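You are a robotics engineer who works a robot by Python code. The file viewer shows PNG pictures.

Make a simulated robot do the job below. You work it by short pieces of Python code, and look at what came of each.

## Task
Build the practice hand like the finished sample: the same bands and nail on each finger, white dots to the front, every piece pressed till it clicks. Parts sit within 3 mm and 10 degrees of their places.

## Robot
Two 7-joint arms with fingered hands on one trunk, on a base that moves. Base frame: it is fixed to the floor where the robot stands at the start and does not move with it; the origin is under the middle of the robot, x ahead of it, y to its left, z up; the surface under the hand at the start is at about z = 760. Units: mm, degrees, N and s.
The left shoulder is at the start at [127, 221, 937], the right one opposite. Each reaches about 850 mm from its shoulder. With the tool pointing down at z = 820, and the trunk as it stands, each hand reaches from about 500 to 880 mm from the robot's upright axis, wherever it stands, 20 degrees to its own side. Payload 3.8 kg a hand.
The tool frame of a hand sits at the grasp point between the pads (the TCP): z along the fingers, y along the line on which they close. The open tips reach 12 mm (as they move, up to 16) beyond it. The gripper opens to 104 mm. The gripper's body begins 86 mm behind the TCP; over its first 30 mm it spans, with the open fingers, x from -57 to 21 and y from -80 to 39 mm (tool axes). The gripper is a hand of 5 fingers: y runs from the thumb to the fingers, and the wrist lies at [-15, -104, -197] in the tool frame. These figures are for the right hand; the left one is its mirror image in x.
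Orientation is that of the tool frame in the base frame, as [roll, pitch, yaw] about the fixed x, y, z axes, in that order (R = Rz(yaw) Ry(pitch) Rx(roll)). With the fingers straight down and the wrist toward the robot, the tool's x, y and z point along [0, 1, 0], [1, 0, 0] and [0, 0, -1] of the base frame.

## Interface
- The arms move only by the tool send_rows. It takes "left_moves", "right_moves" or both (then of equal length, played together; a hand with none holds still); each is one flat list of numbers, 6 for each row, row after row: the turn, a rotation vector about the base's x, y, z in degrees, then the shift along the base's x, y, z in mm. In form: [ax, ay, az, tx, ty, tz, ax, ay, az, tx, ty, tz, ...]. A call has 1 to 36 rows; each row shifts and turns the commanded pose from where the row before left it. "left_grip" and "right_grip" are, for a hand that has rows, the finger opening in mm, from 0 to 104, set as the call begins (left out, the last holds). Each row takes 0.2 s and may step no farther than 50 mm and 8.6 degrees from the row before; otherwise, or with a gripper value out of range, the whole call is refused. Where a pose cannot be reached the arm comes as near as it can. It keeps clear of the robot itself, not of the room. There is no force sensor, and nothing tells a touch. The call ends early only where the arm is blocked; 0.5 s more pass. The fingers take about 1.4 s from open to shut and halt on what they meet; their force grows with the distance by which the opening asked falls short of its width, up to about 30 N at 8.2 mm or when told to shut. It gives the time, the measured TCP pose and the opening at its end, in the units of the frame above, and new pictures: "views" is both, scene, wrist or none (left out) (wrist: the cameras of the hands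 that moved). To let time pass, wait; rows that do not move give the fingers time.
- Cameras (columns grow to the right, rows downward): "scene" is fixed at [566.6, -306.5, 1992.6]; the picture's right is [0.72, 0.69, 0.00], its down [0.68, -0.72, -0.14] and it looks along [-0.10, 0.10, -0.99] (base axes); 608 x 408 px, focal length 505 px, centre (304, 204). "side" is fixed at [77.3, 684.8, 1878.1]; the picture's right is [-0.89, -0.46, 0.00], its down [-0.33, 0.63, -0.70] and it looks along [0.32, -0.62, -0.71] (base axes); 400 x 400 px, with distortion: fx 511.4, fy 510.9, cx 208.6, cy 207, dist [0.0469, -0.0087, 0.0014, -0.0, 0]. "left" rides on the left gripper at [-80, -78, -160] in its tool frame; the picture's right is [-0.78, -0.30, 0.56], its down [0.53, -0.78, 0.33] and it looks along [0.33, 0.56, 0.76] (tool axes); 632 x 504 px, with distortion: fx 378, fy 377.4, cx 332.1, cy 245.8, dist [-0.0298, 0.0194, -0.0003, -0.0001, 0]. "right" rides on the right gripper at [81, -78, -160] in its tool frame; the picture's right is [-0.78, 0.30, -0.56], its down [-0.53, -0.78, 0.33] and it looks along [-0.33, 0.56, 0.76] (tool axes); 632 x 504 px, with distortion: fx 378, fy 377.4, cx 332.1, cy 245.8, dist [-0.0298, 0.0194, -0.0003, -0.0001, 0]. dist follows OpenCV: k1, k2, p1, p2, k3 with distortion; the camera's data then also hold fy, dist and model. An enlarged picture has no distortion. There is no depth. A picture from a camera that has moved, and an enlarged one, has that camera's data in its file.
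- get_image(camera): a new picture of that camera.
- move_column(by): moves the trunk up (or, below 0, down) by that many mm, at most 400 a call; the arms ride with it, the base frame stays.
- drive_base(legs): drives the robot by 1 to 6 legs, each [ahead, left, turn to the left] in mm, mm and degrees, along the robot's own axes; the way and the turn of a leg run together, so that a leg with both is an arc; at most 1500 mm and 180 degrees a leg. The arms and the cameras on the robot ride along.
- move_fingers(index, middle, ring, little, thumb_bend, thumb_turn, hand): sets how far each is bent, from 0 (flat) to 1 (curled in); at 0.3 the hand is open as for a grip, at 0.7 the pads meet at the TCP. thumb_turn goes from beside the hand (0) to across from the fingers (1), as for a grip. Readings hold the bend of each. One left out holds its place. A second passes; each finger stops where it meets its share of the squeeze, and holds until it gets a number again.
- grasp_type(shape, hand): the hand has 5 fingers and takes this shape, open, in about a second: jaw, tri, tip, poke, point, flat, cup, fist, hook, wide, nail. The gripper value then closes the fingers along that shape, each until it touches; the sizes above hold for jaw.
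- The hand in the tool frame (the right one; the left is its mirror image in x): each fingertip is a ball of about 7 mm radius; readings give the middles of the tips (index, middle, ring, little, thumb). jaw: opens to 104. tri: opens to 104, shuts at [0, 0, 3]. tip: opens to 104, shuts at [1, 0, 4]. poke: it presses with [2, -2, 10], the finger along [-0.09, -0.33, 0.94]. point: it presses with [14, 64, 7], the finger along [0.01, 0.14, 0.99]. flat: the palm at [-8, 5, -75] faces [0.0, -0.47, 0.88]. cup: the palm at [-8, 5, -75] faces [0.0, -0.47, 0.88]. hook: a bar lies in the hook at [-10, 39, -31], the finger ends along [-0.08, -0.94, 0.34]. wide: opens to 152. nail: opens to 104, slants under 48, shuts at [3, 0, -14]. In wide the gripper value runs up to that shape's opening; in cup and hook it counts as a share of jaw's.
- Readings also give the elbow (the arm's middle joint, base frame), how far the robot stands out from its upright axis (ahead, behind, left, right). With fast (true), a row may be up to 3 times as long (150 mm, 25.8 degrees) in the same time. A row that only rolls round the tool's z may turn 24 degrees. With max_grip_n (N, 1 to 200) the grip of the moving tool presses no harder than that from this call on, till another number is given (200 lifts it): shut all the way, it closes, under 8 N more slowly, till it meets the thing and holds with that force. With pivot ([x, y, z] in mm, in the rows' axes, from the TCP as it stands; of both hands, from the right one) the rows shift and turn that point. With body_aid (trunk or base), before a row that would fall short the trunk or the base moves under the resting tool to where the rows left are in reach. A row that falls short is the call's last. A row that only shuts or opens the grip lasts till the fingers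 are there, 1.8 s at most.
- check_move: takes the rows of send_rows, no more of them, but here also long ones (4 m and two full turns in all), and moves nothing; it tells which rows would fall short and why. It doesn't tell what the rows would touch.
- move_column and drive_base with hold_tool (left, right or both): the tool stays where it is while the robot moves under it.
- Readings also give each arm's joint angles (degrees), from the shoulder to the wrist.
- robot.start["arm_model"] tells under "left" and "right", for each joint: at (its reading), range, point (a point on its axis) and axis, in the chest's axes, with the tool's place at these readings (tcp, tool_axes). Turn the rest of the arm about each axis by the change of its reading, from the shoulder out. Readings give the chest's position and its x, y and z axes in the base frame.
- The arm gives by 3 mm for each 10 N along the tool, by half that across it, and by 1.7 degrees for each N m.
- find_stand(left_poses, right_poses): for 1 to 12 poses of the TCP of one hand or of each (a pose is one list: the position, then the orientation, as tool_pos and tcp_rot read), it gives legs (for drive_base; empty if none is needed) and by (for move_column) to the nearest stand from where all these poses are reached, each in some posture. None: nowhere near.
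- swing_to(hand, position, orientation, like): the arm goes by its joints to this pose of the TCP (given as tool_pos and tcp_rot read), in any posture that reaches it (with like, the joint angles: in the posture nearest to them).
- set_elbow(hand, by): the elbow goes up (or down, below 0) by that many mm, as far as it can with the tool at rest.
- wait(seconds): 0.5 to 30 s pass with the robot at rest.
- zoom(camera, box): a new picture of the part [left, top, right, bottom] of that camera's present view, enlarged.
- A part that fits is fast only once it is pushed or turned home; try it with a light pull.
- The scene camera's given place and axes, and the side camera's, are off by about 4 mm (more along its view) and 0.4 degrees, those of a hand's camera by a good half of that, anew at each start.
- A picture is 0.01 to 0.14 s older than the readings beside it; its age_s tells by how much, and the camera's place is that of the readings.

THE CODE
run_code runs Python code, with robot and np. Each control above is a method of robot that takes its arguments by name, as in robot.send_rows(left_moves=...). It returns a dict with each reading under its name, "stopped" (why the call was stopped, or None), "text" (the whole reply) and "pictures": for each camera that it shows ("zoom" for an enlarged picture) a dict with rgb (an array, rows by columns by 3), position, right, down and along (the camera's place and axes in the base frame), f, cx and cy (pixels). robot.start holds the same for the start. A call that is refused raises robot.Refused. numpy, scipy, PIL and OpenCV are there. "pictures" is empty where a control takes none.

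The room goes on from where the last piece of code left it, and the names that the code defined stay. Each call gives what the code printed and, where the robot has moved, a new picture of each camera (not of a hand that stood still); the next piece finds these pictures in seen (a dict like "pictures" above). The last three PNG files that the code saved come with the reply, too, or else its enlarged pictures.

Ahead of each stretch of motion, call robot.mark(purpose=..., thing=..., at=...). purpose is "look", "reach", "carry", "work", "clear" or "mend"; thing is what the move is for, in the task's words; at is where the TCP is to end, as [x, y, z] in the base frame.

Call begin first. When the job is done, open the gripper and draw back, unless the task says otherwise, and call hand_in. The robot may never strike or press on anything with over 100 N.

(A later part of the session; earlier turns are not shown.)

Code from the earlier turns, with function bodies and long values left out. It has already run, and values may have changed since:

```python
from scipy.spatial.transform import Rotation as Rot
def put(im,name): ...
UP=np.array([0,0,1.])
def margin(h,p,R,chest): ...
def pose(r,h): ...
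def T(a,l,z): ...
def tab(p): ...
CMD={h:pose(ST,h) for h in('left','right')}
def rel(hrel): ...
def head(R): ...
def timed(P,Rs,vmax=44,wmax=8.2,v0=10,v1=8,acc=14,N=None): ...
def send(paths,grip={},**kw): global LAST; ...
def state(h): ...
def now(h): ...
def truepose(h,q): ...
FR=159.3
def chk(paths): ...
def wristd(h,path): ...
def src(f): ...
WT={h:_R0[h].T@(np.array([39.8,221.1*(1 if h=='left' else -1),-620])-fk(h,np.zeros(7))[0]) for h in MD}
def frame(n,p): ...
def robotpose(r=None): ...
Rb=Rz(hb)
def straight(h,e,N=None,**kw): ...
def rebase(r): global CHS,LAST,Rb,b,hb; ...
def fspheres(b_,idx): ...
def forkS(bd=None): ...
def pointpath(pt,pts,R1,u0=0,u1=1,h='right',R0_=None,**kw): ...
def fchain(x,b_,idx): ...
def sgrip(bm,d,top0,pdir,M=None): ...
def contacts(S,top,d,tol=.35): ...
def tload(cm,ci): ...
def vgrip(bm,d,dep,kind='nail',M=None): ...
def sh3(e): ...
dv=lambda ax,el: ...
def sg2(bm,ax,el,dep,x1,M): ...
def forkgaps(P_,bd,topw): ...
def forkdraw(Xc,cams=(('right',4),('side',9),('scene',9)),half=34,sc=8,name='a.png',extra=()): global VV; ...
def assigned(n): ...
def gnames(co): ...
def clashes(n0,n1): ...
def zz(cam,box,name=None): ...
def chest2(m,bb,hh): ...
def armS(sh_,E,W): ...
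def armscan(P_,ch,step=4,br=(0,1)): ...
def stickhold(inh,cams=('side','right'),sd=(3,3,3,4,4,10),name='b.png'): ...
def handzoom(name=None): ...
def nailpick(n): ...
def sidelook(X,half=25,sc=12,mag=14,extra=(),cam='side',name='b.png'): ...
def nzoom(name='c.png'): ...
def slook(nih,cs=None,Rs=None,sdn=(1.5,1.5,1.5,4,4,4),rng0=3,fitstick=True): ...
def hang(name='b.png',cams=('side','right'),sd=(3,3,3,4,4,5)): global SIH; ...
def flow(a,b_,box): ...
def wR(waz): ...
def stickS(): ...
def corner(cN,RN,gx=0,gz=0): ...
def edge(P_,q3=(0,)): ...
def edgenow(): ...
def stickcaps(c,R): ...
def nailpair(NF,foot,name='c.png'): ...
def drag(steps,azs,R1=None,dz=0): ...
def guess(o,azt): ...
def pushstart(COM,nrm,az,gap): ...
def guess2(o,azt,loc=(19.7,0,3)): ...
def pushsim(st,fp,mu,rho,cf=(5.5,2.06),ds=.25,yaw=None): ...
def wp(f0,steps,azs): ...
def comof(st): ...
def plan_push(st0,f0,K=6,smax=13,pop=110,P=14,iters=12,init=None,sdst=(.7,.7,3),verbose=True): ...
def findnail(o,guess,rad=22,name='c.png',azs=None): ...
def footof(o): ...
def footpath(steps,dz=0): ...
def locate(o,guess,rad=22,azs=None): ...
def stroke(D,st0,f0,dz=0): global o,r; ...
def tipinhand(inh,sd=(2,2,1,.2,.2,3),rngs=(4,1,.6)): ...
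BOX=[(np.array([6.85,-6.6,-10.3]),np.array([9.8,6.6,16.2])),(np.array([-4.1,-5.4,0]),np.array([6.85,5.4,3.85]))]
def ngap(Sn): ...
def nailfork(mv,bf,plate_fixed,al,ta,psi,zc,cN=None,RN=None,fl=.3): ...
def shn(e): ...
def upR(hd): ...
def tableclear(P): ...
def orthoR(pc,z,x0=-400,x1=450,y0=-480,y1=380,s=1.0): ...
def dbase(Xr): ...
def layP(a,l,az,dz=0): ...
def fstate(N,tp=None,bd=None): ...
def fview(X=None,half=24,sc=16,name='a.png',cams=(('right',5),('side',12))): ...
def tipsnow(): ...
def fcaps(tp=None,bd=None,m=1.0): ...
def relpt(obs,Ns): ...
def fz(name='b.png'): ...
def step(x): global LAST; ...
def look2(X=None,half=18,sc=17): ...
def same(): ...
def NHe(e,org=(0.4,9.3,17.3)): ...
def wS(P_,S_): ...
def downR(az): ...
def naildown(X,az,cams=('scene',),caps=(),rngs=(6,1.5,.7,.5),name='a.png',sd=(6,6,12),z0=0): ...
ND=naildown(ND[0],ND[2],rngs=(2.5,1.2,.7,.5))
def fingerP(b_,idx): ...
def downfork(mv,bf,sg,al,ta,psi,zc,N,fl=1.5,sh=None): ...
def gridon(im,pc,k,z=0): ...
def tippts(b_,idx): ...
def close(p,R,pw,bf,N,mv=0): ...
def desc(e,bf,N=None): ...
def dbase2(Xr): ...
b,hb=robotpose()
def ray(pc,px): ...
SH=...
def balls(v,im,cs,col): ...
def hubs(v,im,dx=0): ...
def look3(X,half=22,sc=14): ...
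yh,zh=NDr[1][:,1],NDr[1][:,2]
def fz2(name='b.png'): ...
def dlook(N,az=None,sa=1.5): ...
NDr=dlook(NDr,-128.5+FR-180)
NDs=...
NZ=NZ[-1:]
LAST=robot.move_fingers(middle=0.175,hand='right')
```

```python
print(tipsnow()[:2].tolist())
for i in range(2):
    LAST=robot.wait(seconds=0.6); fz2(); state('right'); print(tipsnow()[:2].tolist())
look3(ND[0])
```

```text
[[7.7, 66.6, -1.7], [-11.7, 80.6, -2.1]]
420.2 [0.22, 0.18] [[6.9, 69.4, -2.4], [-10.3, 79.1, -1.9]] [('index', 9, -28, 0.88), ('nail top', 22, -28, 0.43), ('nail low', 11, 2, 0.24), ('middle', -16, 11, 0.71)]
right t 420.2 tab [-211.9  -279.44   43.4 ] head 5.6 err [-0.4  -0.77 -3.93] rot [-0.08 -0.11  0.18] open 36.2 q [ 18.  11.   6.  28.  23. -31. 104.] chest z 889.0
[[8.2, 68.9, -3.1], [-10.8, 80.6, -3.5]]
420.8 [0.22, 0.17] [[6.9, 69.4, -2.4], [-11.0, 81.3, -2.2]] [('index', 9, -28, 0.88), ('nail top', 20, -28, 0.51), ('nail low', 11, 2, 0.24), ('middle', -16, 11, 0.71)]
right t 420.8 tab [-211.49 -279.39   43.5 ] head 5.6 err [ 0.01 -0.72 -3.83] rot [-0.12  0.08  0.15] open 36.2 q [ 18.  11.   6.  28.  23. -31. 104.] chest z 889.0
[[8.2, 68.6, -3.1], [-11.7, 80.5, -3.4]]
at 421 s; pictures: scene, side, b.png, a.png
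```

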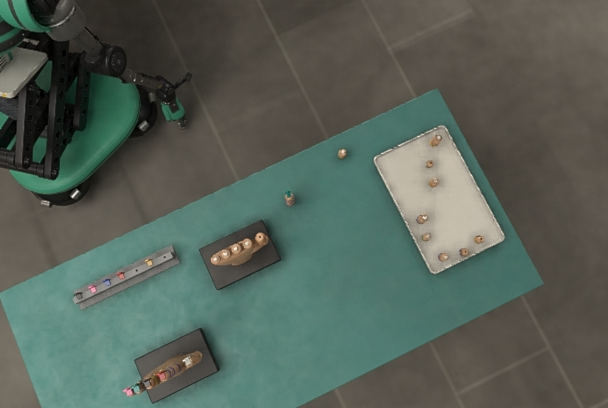

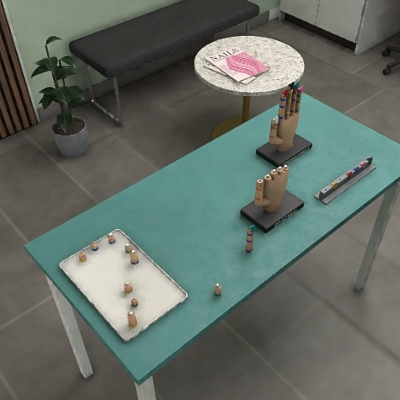

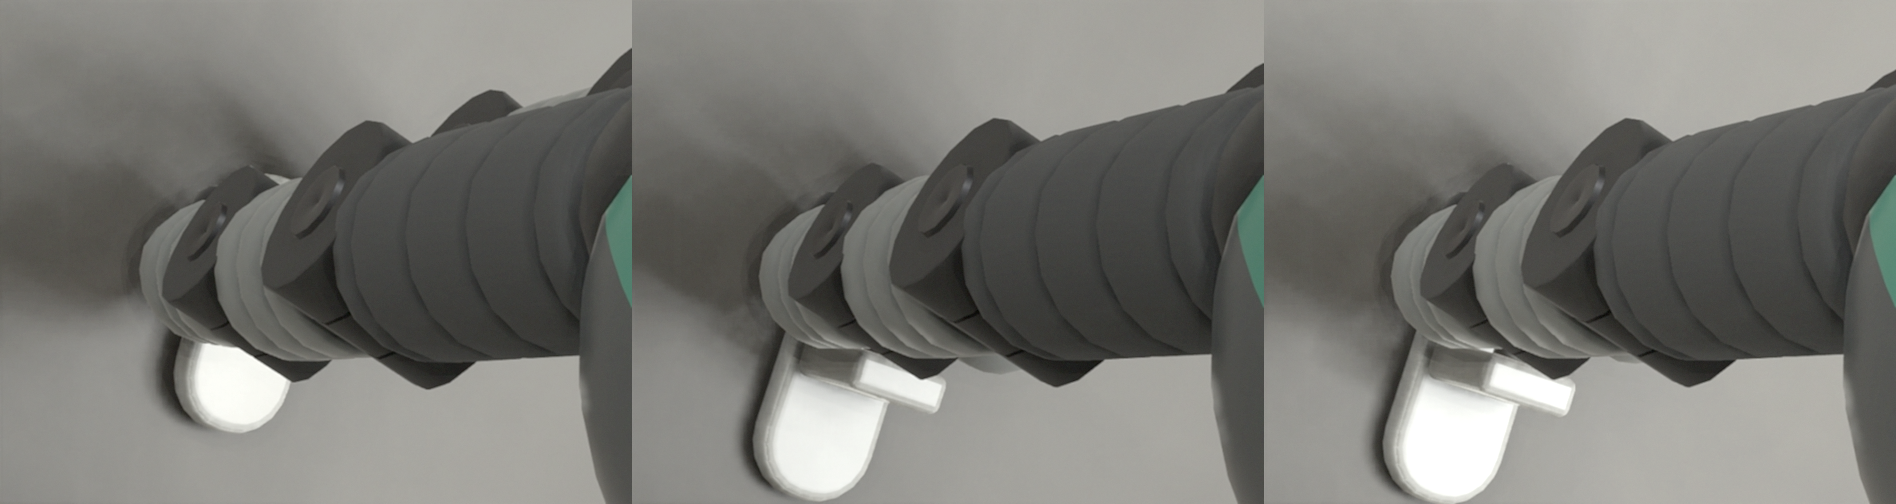

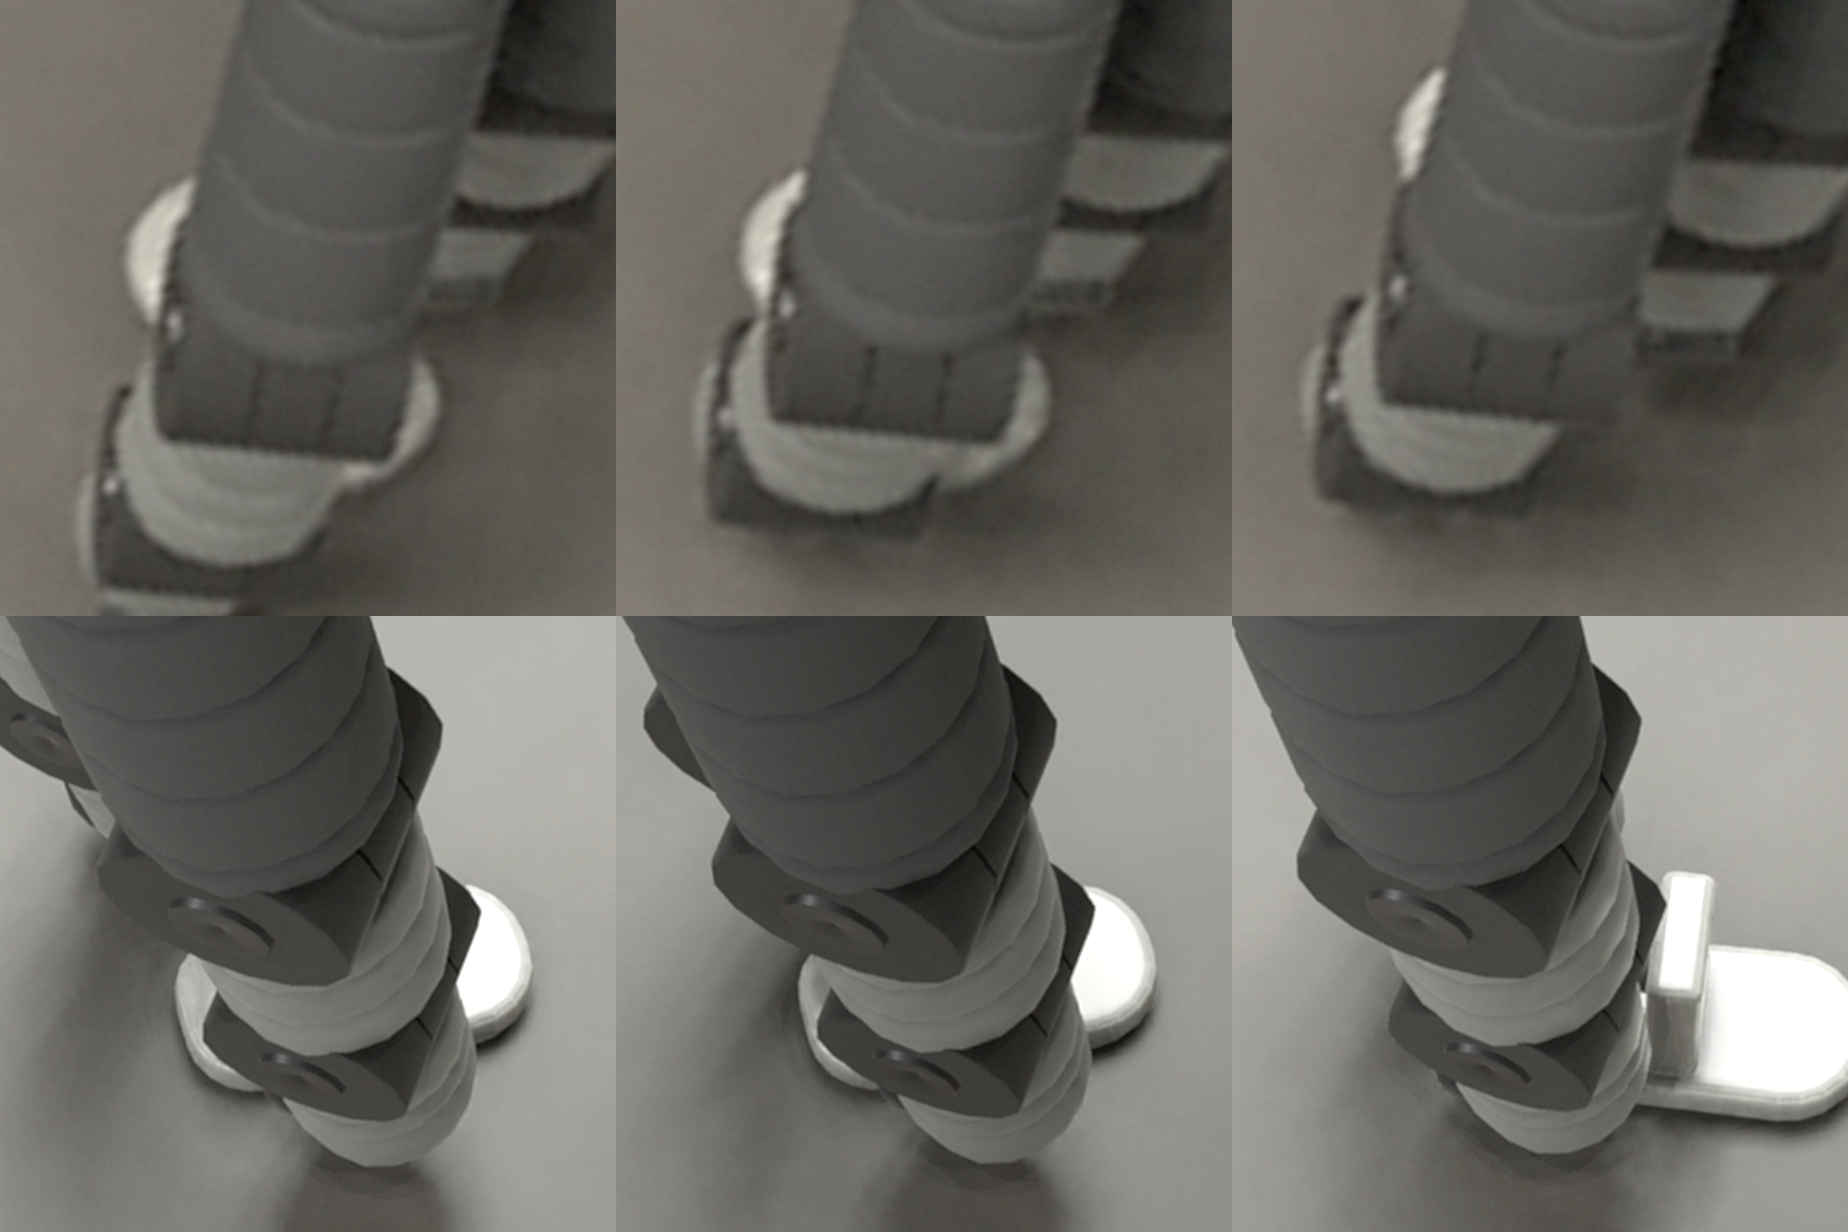

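```python
robot.mark(purpose='mend',thing='white nail on the floor (pinch it anew)',at=[float(x) for x in CMD['right'][0]])
s=CMD['right']; path=[(s[0]-zh*2+UP*7,s[1]),(s[0]-zh*2+UP*20,s[1])]; assert chk({'right':path}); r=send({'right':path})
LAST=robot.move_fingers(index=0.24,middle=0.11,hand='right'); print(LAST['right_bend'],LAST['right_fingertips'][:2])
X0=NDr[0]+zh*8-yh*2
NDr=naildown(X0,-150+FR-180,cams=('right',),caps=fcaps(m=1),rngs=(5,2.5,1.2,.7,.5),sd=(5,5,10),name='c.png'); fview(X=NDr[0]+UP*8,half=28,sc=14,cams=(('right',5),('scene',14)))
```

```text
right t 421.7 tab [-210.65 -276.83   65.6 ] head 5.7 err [-0.38  0.27 -1.73] rot [ 0.02 -0.09  0.18] open 36.2 q [ 10.  11.   7.  44.  20. -39. 108.] chest z 889.0
[0.24, 0.11, 0.95, 0.95, 0.85, 1.0] [[6.8, 66.8, -1.8], [-11.6, 90.1, -7.6]]
('right',) nail [-152.11 -276.8     9.8 ] top end az (table) -151.7
at 423 s; pictures: scene, right, side, c.png, a.png
```

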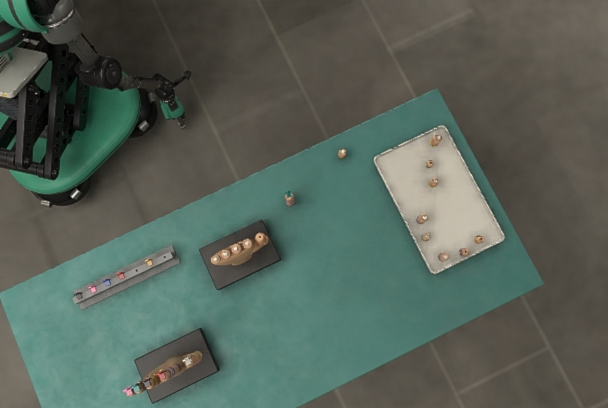

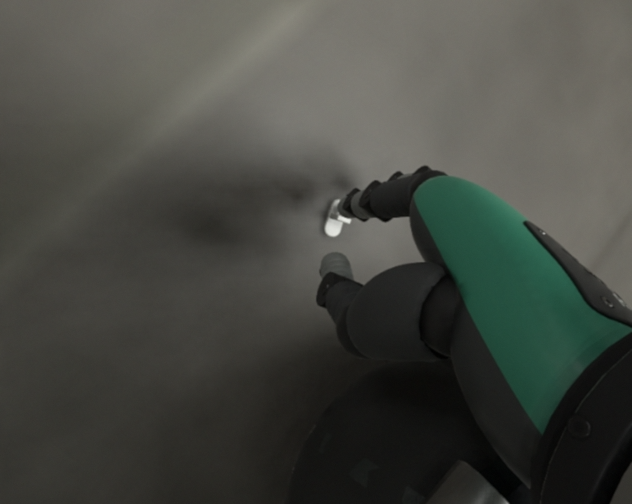

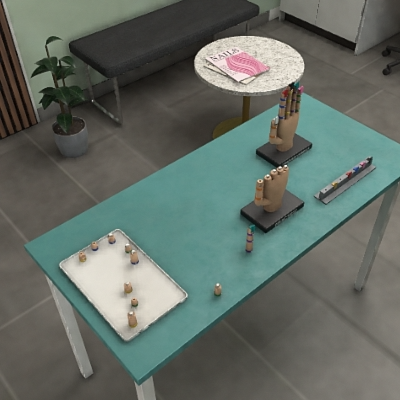

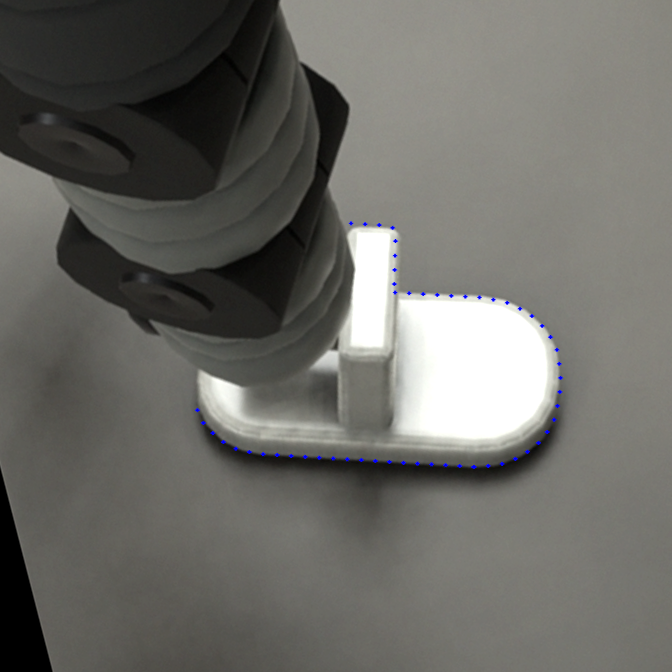

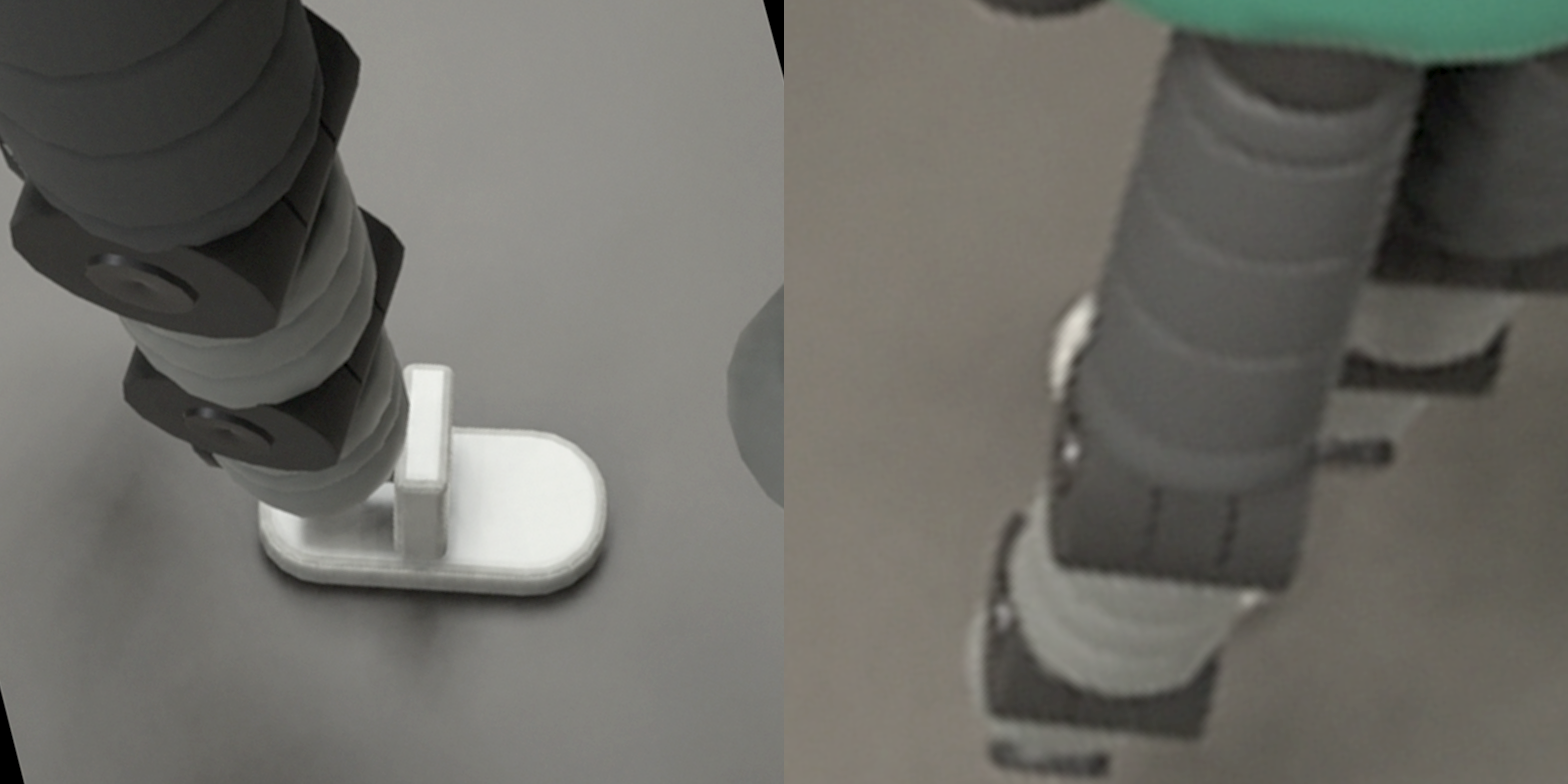

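```python
import time
print(LAST['text'])
NDr=dlook(NDr)
print(tab(NDr[0]), NDr[2], rel(NDr[2]) if False else '')
im=robot.get_image(camera='right')['pictures']['right']['rgb']
put(im,'a.png')
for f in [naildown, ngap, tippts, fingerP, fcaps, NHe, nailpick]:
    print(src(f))
```

```text
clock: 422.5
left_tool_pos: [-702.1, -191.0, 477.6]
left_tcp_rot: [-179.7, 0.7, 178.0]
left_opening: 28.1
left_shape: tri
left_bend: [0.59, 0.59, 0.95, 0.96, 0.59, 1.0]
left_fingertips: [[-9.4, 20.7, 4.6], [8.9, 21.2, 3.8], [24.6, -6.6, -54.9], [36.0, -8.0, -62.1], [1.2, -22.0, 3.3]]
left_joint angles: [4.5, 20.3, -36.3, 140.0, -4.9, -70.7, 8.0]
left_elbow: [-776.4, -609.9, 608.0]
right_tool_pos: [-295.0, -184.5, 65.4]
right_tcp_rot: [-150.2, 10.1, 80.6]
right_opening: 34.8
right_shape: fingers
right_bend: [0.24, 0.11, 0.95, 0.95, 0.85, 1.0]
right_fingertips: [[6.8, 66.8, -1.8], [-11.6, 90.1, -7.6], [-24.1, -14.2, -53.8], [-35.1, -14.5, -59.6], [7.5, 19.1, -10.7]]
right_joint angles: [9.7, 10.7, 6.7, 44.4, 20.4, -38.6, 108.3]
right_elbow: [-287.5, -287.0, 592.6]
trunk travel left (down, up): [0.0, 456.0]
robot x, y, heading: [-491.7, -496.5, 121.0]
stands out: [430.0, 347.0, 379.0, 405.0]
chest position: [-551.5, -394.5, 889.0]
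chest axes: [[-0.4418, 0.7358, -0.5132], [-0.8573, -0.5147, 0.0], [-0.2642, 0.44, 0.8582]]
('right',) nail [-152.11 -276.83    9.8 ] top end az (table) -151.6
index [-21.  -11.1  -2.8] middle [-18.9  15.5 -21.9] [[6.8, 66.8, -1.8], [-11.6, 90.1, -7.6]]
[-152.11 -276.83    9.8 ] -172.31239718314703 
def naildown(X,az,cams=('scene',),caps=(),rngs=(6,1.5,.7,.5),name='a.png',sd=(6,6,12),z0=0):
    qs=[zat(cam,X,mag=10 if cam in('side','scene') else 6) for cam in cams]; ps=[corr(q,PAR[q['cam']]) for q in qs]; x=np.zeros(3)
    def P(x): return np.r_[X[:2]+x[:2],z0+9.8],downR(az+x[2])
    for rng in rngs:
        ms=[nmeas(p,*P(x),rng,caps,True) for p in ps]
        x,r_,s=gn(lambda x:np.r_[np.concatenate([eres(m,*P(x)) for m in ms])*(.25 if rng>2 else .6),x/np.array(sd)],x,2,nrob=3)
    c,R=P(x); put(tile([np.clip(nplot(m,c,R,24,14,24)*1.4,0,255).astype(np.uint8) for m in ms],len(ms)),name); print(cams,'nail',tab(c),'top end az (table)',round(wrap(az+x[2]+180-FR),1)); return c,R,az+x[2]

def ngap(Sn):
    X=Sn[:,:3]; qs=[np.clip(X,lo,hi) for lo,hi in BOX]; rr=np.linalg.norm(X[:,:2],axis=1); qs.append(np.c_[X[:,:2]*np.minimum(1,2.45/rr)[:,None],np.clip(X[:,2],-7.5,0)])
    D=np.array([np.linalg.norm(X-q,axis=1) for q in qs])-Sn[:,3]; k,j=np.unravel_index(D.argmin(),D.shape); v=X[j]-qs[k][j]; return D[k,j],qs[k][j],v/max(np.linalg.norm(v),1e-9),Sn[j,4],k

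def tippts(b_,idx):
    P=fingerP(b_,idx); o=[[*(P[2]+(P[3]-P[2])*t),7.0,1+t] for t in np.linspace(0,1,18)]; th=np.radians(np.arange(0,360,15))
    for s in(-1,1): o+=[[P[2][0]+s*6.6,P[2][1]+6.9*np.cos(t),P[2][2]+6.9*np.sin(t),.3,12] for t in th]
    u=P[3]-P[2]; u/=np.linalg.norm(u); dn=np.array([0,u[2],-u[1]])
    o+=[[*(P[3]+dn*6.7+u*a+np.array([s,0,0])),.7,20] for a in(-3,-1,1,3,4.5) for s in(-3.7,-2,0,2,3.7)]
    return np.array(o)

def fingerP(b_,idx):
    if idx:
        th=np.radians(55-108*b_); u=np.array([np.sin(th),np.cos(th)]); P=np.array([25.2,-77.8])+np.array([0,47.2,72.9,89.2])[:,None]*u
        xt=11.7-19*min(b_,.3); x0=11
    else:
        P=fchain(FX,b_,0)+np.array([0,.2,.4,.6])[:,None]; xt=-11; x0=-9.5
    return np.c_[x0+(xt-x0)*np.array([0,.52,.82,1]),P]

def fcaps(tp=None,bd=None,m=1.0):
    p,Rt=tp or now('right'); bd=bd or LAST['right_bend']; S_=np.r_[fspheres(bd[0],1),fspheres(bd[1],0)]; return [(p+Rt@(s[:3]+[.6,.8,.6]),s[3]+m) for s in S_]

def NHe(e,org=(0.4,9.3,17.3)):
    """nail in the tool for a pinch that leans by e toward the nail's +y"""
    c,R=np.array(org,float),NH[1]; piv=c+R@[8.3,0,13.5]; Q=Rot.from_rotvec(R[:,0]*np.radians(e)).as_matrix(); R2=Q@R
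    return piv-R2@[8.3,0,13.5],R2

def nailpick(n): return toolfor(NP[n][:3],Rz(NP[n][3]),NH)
at 423 s; pictures: c.png, a.png
```

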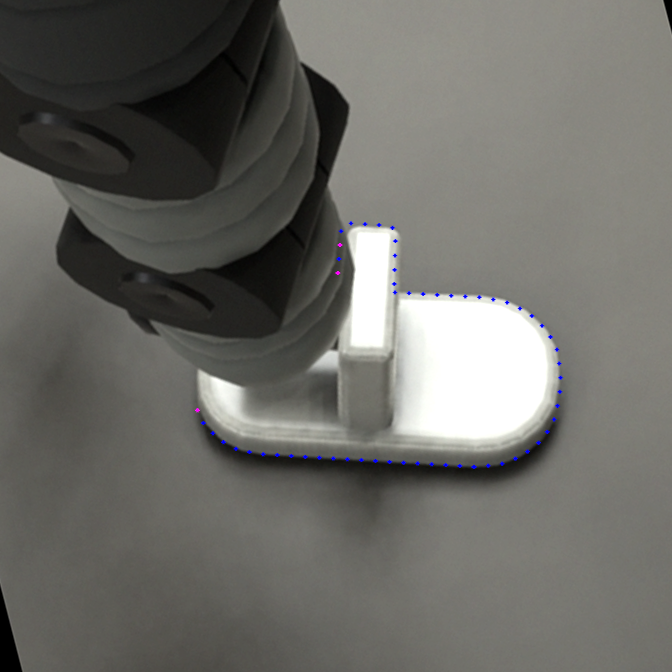

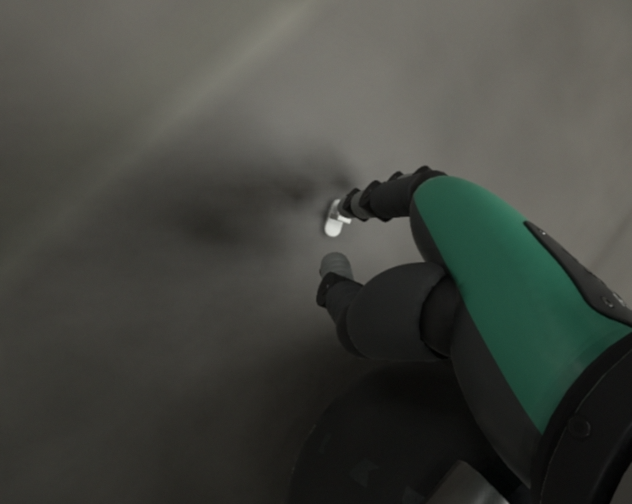

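```python
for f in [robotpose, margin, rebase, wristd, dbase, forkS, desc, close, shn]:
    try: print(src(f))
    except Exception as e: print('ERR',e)
print(tab(SH), robotpose())
for bf in (.24,.25):
  for al in (3,6):
    for ta in (0,5,8):
        o=downfork(0,bf,1,al,ta,0,1.2,NDr,fl=1.6)
        if o is None: print(bf,al,ta,None); continue
        print(bf,al,ta,'bc %.3f cone'%o['bc'],np.round(o['cone'],1),'cf',o['cf'].round(1),'cm',o['cm'].round(1),'h %.1f %.1f'%(o['hf'],o['hm']),'TCP',tab(o['p']),'head %.1f'%head(o['R']),'W',tab(o['W']),'d %.1f'%np.linalg.norm(o['W']-SH))
```

```text
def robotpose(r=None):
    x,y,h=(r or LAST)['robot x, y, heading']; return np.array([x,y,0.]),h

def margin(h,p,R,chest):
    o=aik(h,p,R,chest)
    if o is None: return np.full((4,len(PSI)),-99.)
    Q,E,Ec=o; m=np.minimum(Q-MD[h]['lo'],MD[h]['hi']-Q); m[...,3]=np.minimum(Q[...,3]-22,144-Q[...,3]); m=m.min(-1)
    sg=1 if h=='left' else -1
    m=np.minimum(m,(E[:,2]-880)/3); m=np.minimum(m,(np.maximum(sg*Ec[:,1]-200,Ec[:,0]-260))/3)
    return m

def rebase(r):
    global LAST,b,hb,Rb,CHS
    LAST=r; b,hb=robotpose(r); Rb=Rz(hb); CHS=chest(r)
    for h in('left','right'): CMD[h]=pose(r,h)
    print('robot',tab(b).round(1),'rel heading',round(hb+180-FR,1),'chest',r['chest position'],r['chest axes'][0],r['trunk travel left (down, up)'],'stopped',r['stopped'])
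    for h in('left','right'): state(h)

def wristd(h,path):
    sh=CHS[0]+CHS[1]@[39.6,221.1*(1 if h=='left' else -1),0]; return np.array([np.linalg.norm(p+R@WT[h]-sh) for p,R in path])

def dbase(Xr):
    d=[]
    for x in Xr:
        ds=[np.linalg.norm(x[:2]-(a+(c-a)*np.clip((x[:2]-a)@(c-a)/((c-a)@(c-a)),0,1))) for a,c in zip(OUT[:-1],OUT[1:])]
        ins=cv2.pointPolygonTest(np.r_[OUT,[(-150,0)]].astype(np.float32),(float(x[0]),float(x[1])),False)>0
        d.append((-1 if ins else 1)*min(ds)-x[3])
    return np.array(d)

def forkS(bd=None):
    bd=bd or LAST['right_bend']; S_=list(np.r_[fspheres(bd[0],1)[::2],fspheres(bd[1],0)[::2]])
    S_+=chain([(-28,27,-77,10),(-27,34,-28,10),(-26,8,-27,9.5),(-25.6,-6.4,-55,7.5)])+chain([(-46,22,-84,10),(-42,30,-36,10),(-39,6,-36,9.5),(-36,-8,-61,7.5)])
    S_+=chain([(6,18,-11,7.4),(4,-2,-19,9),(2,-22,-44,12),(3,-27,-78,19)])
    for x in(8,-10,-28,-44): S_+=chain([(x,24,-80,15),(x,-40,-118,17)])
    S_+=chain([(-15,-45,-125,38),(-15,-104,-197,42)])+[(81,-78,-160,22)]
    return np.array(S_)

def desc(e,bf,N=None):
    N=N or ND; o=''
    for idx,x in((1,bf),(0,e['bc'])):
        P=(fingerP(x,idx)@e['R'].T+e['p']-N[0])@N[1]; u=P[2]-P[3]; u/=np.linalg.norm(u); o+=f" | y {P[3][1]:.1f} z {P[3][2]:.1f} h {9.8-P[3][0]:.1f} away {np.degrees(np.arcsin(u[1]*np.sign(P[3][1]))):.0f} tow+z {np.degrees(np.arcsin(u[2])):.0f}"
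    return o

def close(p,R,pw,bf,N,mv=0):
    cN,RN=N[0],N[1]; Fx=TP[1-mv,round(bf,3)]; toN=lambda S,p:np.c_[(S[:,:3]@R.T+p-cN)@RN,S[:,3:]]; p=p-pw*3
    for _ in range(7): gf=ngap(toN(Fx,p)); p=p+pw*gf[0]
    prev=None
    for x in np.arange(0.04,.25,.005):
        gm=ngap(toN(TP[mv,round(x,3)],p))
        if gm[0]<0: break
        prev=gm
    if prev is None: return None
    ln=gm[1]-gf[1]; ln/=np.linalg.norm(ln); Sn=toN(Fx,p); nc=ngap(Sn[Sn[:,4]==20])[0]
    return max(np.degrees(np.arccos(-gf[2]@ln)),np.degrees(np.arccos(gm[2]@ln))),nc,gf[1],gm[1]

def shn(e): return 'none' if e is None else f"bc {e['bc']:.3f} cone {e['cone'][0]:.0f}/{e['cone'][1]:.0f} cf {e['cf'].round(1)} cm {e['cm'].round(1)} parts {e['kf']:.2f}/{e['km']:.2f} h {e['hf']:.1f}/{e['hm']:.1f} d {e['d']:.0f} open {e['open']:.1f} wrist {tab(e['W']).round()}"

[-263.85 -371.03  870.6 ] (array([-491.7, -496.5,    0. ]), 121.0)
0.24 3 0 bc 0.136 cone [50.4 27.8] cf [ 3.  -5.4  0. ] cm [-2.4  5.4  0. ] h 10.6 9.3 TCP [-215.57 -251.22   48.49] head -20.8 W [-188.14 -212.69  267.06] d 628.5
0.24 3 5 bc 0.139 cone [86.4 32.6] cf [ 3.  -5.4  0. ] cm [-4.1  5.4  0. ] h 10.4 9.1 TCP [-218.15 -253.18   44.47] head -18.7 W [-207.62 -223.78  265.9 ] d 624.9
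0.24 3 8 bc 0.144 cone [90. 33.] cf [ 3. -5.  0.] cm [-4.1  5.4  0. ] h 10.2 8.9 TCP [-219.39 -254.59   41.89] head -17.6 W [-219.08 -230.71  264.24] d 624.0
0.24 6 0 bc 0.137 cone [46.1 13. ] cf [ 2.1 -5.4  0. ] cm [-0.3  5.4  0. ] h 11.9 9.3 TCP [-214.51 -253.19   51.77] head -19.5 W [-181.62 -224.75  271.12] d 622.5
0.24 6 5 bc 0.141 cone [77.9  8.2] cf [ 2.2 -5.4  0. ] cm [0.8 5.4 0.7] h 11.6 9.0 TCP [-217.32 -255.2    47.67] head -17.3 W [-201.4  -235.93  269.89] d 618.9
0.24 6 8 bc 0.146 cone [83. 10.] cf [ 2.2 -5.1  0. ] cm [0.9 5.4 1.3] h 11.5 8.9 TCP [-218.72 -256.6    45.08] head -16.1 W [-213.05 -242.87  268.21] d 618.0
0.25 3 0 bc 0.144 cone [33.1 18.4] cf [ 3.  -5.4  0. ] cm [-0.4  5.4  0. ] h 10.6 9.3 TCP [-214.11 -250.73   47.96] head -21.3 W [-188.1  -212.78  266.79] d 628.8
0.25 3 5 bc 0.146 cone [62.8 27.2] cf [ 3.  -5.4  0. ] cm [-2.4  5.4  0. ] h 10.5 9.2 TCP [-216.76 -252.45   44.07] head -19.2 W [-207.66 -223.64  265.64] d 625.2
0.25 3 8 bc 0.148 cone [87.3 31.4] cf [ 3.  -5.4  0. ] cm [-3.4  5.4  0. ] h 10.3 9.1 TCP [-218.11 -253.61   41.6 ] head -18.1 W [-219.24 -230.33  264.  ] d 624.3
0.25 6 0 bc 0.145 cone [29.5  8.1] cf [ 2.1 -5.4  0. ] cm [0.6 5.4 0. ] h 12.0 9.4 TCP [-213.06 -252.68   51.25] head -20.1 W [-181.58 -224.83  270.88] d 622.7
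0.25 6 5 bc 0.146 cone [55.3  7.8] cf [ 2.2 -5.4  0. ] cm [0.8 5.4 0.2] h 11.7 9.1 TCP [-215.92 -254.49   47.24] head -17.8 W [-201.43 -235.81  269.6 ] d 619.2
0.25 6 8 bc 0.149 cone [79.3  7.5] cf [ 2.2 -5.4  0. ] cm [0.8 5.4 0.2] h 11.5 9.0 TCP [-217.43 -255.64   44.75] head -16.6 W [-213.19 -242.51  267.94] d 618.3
at 423 s; pictures: none, as the robot has not moved
```

```python
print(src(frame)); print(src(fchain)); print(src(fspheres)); print(BOX)
for bf in (.25,.26,.27):
  for al in (6,):
    for ta in (0,5):
      for psi in (-10,0,10):
        for zc in (1.9,):
          o=downfork(0,bf,1,al,ta,psi,zc,NDr,fl=1.6)
          print(bf,al,ta,psi,zc,shn(o),desc(o,bf,NDr) if o else '', 'head %.1f'%head(o['R']) if o else '')
```

```text
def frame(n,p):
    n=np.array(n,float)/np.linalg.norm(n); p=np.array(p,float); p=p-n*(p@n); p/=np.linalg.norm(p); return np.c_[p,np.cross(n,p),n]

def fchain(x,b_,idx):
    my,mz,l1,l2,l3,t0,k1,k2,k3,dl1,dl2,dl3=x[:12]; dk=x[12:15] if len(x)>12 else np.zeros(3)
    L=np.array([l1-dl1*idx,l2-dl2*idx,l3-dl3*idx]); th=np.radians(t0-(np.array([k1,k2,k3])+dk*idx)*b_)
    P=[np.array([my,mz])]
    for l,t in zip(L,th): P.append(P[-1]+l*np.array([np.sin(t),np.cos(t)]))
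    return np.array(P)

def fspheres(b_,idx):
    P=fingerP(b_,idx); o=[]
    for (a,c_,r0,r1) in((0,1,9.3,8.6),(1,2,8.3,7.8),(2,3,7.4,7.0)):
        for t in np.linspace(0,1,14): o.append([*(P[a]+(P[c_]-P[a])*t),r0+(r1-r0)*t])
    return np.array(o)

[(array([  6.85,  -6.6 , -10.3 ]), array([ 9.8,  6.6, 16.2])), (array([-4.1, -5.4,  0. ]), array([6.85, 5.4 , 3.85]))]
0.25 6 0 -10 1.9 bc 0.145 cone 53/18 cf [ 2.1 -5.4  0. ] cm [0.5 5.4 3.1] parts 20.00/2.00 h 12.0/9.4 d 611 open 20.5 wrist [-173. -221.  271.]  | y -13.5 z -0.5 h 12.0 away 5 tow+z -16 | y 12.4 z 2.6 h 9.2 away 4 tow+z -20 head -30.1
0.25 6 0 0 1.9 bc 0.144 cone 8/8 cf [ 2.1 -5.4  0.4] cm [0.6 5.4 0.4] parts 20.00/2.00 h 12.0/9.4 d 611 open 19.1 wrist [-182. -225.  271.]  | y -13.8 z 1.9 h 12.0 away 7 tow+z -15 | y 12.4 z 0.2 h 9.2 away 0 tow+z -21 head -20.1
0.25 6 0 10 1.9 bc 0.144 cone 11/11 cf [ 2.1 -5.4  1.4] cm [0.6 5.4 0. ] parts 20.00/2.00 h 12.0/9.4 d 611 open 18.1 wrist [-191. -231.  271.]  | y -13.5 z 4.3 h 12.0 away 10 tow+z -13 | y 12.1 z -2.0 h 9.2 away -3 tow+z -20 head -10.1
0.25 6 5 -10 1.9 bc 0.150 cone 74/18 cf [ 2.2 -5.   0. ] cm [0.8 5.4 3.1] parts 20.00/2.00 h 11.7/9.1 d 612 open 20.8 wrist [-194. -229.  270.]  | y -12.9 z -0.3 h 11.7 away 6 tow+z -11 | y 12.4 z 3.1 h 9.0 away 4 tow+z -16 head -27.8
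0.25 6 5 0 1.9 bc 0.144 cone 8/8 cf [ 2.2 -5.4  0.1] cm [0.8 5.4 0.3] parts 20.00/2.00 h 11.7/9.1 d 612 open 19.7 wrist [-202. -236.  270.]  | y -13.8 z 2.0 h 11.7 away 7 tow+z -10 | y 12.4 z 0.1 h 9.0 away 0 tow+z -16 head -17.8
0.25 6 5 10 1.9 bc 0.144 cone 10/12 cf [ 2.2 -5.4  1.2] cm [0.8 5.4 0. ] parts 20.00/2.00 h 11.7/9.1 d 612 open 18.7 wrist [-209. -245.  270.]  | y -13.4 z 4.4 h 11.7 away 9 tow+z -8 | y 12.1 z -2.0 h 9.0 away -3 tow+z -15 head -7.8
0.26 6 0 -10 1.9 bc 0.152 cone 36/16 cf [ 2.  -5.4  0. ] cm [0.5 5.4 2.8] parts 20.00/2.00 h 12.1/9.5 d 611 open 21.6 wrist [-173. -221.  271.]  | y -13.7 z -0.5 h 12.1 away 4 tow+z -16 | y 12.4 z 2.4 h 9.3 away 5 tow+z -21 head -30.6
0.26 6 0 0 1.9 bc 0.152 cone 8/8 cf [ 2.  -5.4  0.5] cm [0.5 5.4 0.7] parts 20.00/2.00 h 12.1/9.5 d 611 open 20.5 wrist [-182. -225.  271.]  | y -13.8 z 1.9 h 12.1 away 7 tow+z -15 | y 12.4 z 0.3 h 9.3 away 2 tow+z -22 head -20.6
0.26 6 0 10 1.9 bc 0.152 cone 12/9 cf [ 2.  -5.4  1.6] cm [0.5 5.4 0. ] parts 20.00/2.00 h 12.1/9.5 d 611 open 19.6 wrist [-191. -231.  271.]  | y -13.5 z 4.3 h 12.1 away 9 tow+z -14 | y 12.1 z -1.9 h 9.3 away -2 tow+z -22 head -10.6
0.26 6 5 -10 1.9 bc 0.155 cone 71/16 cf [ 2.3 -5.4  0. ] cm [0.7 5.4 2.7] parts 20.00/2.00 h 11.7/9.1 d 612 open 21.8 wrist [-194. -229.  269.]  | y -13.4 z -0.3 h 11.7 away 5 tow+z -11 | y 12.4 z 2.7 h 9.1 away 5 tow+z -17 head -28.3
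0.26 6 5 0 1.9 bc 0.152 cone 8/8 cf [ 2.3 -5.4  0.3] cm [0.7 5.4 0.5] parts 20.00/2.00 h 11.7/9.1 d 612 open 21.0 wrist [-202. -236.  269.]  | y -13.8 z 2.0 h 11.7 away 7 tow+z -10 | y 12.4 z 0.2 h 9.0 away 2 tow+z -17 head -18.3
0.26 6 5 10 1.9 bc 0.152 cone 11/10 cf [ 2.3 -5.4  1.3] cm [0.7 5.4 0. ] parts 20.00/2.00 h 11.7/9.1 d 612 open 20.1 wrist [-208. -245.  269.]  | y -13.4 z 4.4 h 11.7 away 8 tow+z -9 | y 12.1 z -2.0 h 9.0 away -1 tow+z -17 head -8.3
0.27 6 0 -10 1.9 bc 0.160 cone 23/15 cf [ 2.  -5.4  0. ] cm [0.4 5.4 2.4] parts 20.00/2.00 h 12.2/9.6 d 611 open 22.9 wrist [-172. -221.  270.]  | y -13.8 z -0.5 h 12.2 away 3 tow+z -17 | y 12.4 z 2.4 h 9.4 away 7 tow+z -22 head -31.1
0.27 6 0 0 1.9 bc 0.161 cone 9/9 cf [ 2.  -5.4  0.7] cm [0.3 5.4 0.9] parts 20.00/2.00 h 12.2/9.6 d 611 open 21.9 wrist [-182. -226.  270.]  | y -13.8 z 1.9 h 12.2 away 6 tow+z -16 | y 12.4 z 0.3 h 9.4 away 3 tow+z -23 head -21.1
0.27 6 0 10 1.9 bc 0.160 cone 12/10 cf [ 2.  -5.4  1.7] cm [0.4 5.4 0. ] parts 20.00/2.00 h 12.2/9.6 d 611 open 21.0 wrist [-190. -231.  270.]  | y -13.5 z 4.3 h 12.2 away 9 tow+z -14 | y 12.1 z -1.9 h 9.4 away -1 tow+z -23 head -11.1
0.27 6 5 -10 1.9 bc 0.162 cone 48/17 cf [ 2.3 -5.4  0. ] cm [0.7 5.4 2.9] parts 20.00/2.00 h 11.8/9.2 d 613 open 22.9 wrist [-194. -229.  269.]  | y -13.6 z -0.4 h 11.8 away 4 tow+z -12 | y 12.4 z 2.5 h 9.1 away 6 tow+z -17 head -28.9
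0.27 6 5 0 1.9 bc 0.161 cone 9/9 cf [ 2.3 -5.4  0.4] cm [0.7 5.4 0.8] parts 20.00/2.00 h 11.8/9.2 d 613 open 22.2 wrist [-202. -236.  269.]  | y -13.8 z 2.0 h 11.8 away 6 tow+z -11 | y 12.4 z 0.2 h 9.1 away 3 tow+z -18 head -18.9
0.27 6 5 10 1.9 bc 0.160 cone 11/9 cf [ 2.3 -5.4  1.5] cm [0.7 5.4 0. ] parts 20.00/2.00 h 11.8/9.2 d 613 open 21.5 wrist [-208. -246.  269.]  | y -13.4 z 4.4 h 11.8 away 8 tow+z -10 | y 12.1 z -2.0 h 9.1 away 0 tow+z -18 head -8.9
at 423 s; pictures: none, as the robot has not moved
```

```python
for psi in (-6,-4,-2):
  for zc in (2.6,3.2):
    for ta in (0,4):
      o=downfork(0,.25,1,5.5,ta,psi,zc,NDr,fl=1.6)
      S_=forkS([.25,.11]); W_=S_[:,:3]@o['R'].T+o['p']; Xr=np.c_[(W_-b)@Rb,S_[:,3]]; dd=dbase2(Xr)
      # forearm
      print(psi,zc,ta,shn(o),desc(o,.25,NDr),'head %.1f'%head(o['R']),'base %.1f'%dd.min(),S_[dd.argmin()].round())
S_=forkS([.25,.11]); p,R=now('right'); W_=S_[:,:3]@R.T+p; Xr=np.c_[(W_-b)@Rb,S_[:,3]]; dd=dbase2(Xr); print('now',dd.min(),S_[dd.argmin()])
print(tab(CMD['right'][0]),tab(p),tab(pose(LAST,'right')[0]))
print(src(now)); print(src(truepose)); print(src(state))
```

```text
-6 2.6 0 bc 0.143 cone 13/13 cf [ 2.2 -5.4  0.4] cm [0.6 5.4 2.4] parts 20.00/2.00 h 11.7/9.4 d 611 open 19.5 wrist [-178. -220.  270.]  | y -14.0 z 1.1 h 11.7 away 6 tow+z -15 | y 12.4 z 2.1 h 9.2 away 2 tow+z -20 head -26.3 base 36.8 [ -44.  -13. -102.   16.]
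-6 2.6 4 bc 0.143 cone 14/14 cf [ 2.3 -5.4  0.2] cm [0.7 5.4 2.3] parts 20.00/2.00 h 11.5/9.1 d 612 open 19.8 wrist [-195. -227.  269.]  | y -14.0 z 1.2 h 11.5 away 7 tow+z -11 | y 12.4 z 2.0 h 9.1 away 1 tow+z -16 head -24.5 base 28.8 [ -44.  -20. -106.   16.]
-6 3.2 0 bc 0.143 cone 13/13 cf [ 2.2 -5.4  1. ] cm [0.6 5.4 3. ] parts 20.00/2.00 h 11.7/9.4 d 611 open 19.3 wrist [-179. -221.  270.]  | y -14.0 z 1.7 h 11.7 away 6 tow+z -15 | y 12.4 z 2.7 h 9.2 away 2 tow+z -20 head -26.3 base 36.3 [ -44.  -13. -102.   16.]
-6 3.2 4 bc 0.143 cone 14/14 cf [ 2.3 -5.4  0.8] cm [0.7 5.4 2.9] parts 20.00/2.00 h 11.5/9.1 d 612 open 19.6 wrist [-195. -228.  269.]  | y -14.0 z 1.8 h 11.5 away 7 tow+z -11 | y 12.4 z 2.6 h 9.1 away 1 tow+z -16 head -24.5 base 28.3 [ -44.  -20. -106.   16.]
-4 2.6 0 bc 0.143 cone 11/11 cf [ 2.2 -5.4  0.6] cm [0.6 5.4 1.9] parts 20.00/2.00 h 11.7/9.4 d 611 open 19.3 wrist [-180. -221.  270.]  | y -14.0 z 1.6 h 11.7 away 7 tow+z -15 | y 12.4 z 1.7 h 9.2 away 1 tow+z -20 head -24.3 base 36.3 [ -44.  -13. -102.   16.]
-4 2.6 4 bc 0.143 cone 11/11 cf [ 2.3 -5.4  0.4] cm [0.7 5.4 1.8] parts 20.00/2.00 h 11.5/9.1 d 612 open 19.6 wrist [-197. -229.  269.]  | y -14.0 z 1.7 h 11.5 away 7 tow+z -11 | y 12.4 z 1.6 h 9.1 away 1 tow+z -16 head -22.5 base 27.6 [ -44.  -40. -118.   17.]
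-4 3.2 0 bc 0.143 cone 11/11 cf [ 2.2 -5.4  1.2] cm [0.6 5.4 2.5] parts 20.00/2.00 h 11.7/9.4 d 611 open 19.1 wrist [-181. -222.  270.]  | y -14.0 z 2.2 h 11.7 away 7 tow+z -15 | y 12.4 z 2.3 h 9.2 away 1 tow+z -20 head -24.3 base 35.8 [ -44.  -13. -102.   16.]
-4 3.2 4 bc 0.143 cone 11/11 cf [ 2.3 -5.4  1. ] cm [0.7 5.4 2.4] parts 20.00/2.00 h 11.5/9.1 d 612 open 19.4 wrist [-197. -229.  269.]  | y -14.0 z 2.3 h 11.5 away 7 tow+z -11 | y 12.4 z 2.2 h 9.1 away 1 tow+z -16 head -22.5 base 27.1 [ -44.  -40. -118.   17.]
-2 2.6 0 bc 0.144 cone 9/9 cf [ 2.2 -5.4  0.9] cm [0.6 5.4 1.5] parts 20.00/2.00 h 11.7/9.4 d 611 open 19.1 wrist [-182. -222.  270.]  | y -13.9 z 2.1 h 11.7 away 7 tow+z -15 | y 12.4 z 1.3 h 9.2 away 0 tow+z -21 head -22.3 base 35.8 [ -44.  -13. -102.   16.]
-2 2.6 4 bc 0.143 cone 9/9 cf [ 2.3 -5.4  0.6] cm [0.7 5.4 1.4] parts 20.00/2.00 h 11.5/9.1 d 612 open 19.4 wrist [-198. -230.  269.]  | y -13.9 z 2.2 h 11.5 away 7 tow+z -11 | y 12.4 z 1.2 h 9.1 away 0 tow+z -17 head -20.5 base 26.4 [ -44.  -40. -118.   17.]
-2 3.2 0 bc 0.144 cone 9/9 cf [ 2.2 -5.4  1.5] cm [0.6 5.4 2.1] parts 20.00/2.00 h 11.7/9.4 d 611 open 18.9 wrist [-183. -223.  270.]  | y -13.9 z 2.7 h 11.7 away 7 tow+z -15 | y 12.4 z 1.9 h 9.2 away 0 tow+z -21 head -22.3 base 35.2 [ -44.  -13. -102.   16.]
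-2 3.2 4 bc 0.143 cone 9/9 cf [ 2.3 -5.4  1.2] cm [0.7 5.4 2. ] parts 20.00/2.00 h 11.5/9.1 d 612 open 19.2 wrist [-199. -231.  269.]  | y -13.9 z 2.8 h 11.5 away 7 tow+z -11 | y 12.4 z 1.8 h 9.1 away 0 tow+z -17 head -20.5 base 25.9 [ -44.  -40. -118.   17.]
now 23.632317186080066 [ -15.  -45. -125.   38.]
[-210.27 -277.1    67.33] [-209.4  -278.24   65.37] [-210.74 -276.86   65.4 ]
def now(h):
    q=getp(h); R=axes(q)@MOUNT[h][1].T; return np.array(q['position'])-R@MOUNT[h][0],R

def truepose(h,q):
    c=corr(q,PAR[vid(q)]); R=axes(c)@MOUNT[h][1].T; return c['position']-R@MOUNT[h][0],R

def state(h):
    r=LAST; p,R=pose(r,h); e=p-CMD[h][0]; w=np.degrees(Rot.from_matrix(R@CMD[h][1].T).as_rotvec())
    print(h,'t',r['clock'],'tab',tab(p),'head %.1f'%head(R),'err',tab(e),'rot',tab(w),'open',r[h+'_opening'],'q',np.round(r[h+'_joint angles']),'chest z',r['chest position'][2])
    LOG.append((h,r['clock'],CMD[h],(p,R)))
at 423 s; pictures: none, as the robot has not moved
```

```python
for al in (7,8,9):
  for ta in (2,4):
      o=downfork(0,.25,1,al,ta,-2,3.4,NDr,fl=1.6)
      S_=forkS([.25,.11]); W_=S_[:,:3]@o['R'].T+o['p']; Xr=np.c_[(W_-b)@Rb,S_[:,3]]; dd=dbase2(Xr)
      print(al,ta,shn(o),desc(o,.25,NDr),'head %.1f'%head(o['R']),'base %.1f'%dd.min(),'D %.1f'%np.linalg.norm(o['W']-SH))
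print('now D',np.linalg.norm(p+R@WT['right']-SH))
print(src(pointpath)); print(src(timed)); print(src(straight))
Rc=CMD['right'][1]; print('true vs cmd rot',tab(np.degrees(Rot.from_matrix(R@Rc.T).as_rotvec())),'pos',tab(p-CMD['right'][0]))
```

```text
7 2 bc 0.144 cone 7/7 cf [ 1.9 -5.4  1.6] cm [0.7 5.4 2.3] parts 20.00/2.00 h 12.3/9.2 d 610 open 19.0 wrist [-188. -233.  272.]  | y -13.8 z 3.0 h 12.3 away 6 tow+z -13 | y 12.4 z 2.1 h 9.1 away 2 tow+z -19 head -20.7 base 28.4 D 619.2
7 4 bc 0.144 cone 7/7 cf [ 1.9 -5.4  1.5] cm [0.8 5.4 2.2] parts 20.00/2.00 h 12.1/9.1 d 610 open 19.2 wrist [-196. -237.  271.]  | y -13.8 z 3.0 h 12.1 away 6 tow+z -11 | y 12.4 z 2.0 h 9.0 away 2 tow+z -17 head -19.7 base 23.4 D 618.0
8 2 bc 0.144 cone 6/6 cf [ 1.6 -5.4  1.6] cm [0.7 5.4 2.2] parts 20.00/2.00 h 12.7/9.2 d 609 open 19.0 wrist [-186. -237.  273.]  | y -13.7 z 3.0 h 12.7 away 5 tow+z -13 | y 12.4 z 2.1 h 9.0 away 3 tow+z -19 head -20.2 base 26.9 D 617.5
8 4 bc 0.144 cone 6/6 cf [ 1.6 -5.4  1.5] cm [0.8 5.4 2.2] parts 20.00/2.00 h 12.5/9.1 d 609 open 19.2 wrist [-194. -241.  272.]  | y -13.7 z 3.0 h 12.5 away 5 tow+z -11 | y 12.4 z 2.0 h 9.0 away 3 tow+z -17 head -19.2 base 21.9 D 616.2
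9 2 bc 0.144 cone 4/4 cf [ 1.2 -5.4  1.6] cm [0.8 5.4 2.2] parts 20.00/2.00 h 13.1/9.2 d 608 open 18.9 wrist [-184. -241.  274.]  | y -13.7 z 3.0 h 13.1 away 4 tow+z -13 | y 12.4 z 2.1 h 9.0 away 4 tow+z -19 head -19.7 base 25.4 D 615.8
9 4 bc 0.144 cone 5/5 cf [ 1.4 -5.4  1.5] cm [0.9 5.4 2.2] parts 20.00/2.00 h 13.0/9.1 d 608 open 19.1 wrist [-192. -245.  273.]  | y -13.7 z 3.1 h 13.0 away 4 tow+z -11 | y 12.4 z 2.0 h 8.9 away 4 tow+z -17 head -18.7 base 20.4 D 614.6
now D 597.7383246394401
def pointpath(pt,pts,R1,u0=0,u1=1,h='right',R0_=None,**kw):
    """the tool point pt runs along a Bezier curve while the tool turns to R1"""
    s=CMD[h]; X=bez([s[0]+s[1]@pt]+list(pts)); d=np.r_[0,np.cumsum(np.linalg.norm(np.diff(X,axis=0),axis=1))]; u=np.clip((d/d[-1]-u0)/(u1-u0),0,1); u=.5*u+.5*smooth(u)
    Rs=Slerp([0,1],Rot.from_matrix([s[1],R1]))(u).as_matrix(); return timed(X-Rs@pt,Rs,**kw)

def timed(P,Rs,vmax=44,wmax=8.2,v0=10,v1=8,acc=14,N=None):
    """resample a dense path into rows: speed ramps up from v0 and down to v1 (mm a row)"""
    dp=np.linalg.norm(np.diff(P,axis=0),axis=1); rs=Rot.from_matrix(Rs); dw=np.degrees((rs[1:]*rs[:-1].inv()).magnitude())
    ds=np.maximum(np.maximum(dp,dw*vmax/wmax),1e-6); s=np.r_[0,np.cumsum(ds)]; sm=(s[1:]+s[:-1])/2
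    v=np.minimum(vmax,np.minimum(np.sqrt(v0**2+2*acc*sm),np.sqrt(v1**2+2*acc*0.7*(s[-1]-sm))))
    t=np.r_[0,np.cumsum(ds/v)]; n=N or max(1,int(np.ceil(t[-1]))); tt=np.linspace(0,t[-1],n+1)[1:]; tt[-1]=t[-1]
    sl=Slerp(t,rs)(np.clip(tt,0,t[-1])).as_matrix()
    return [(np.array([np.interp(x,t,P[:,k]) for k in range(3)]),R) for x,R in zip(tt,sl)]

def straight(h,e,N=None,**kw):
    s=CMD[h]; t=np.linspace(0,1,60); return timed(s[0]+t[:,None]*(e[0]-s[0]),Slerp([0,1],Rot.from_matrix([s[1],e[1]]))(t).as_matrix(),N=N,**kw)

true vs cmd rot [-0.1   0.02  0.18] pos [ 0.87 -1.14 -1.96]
at 423 s; pictures: none, as the robot has not moved
```

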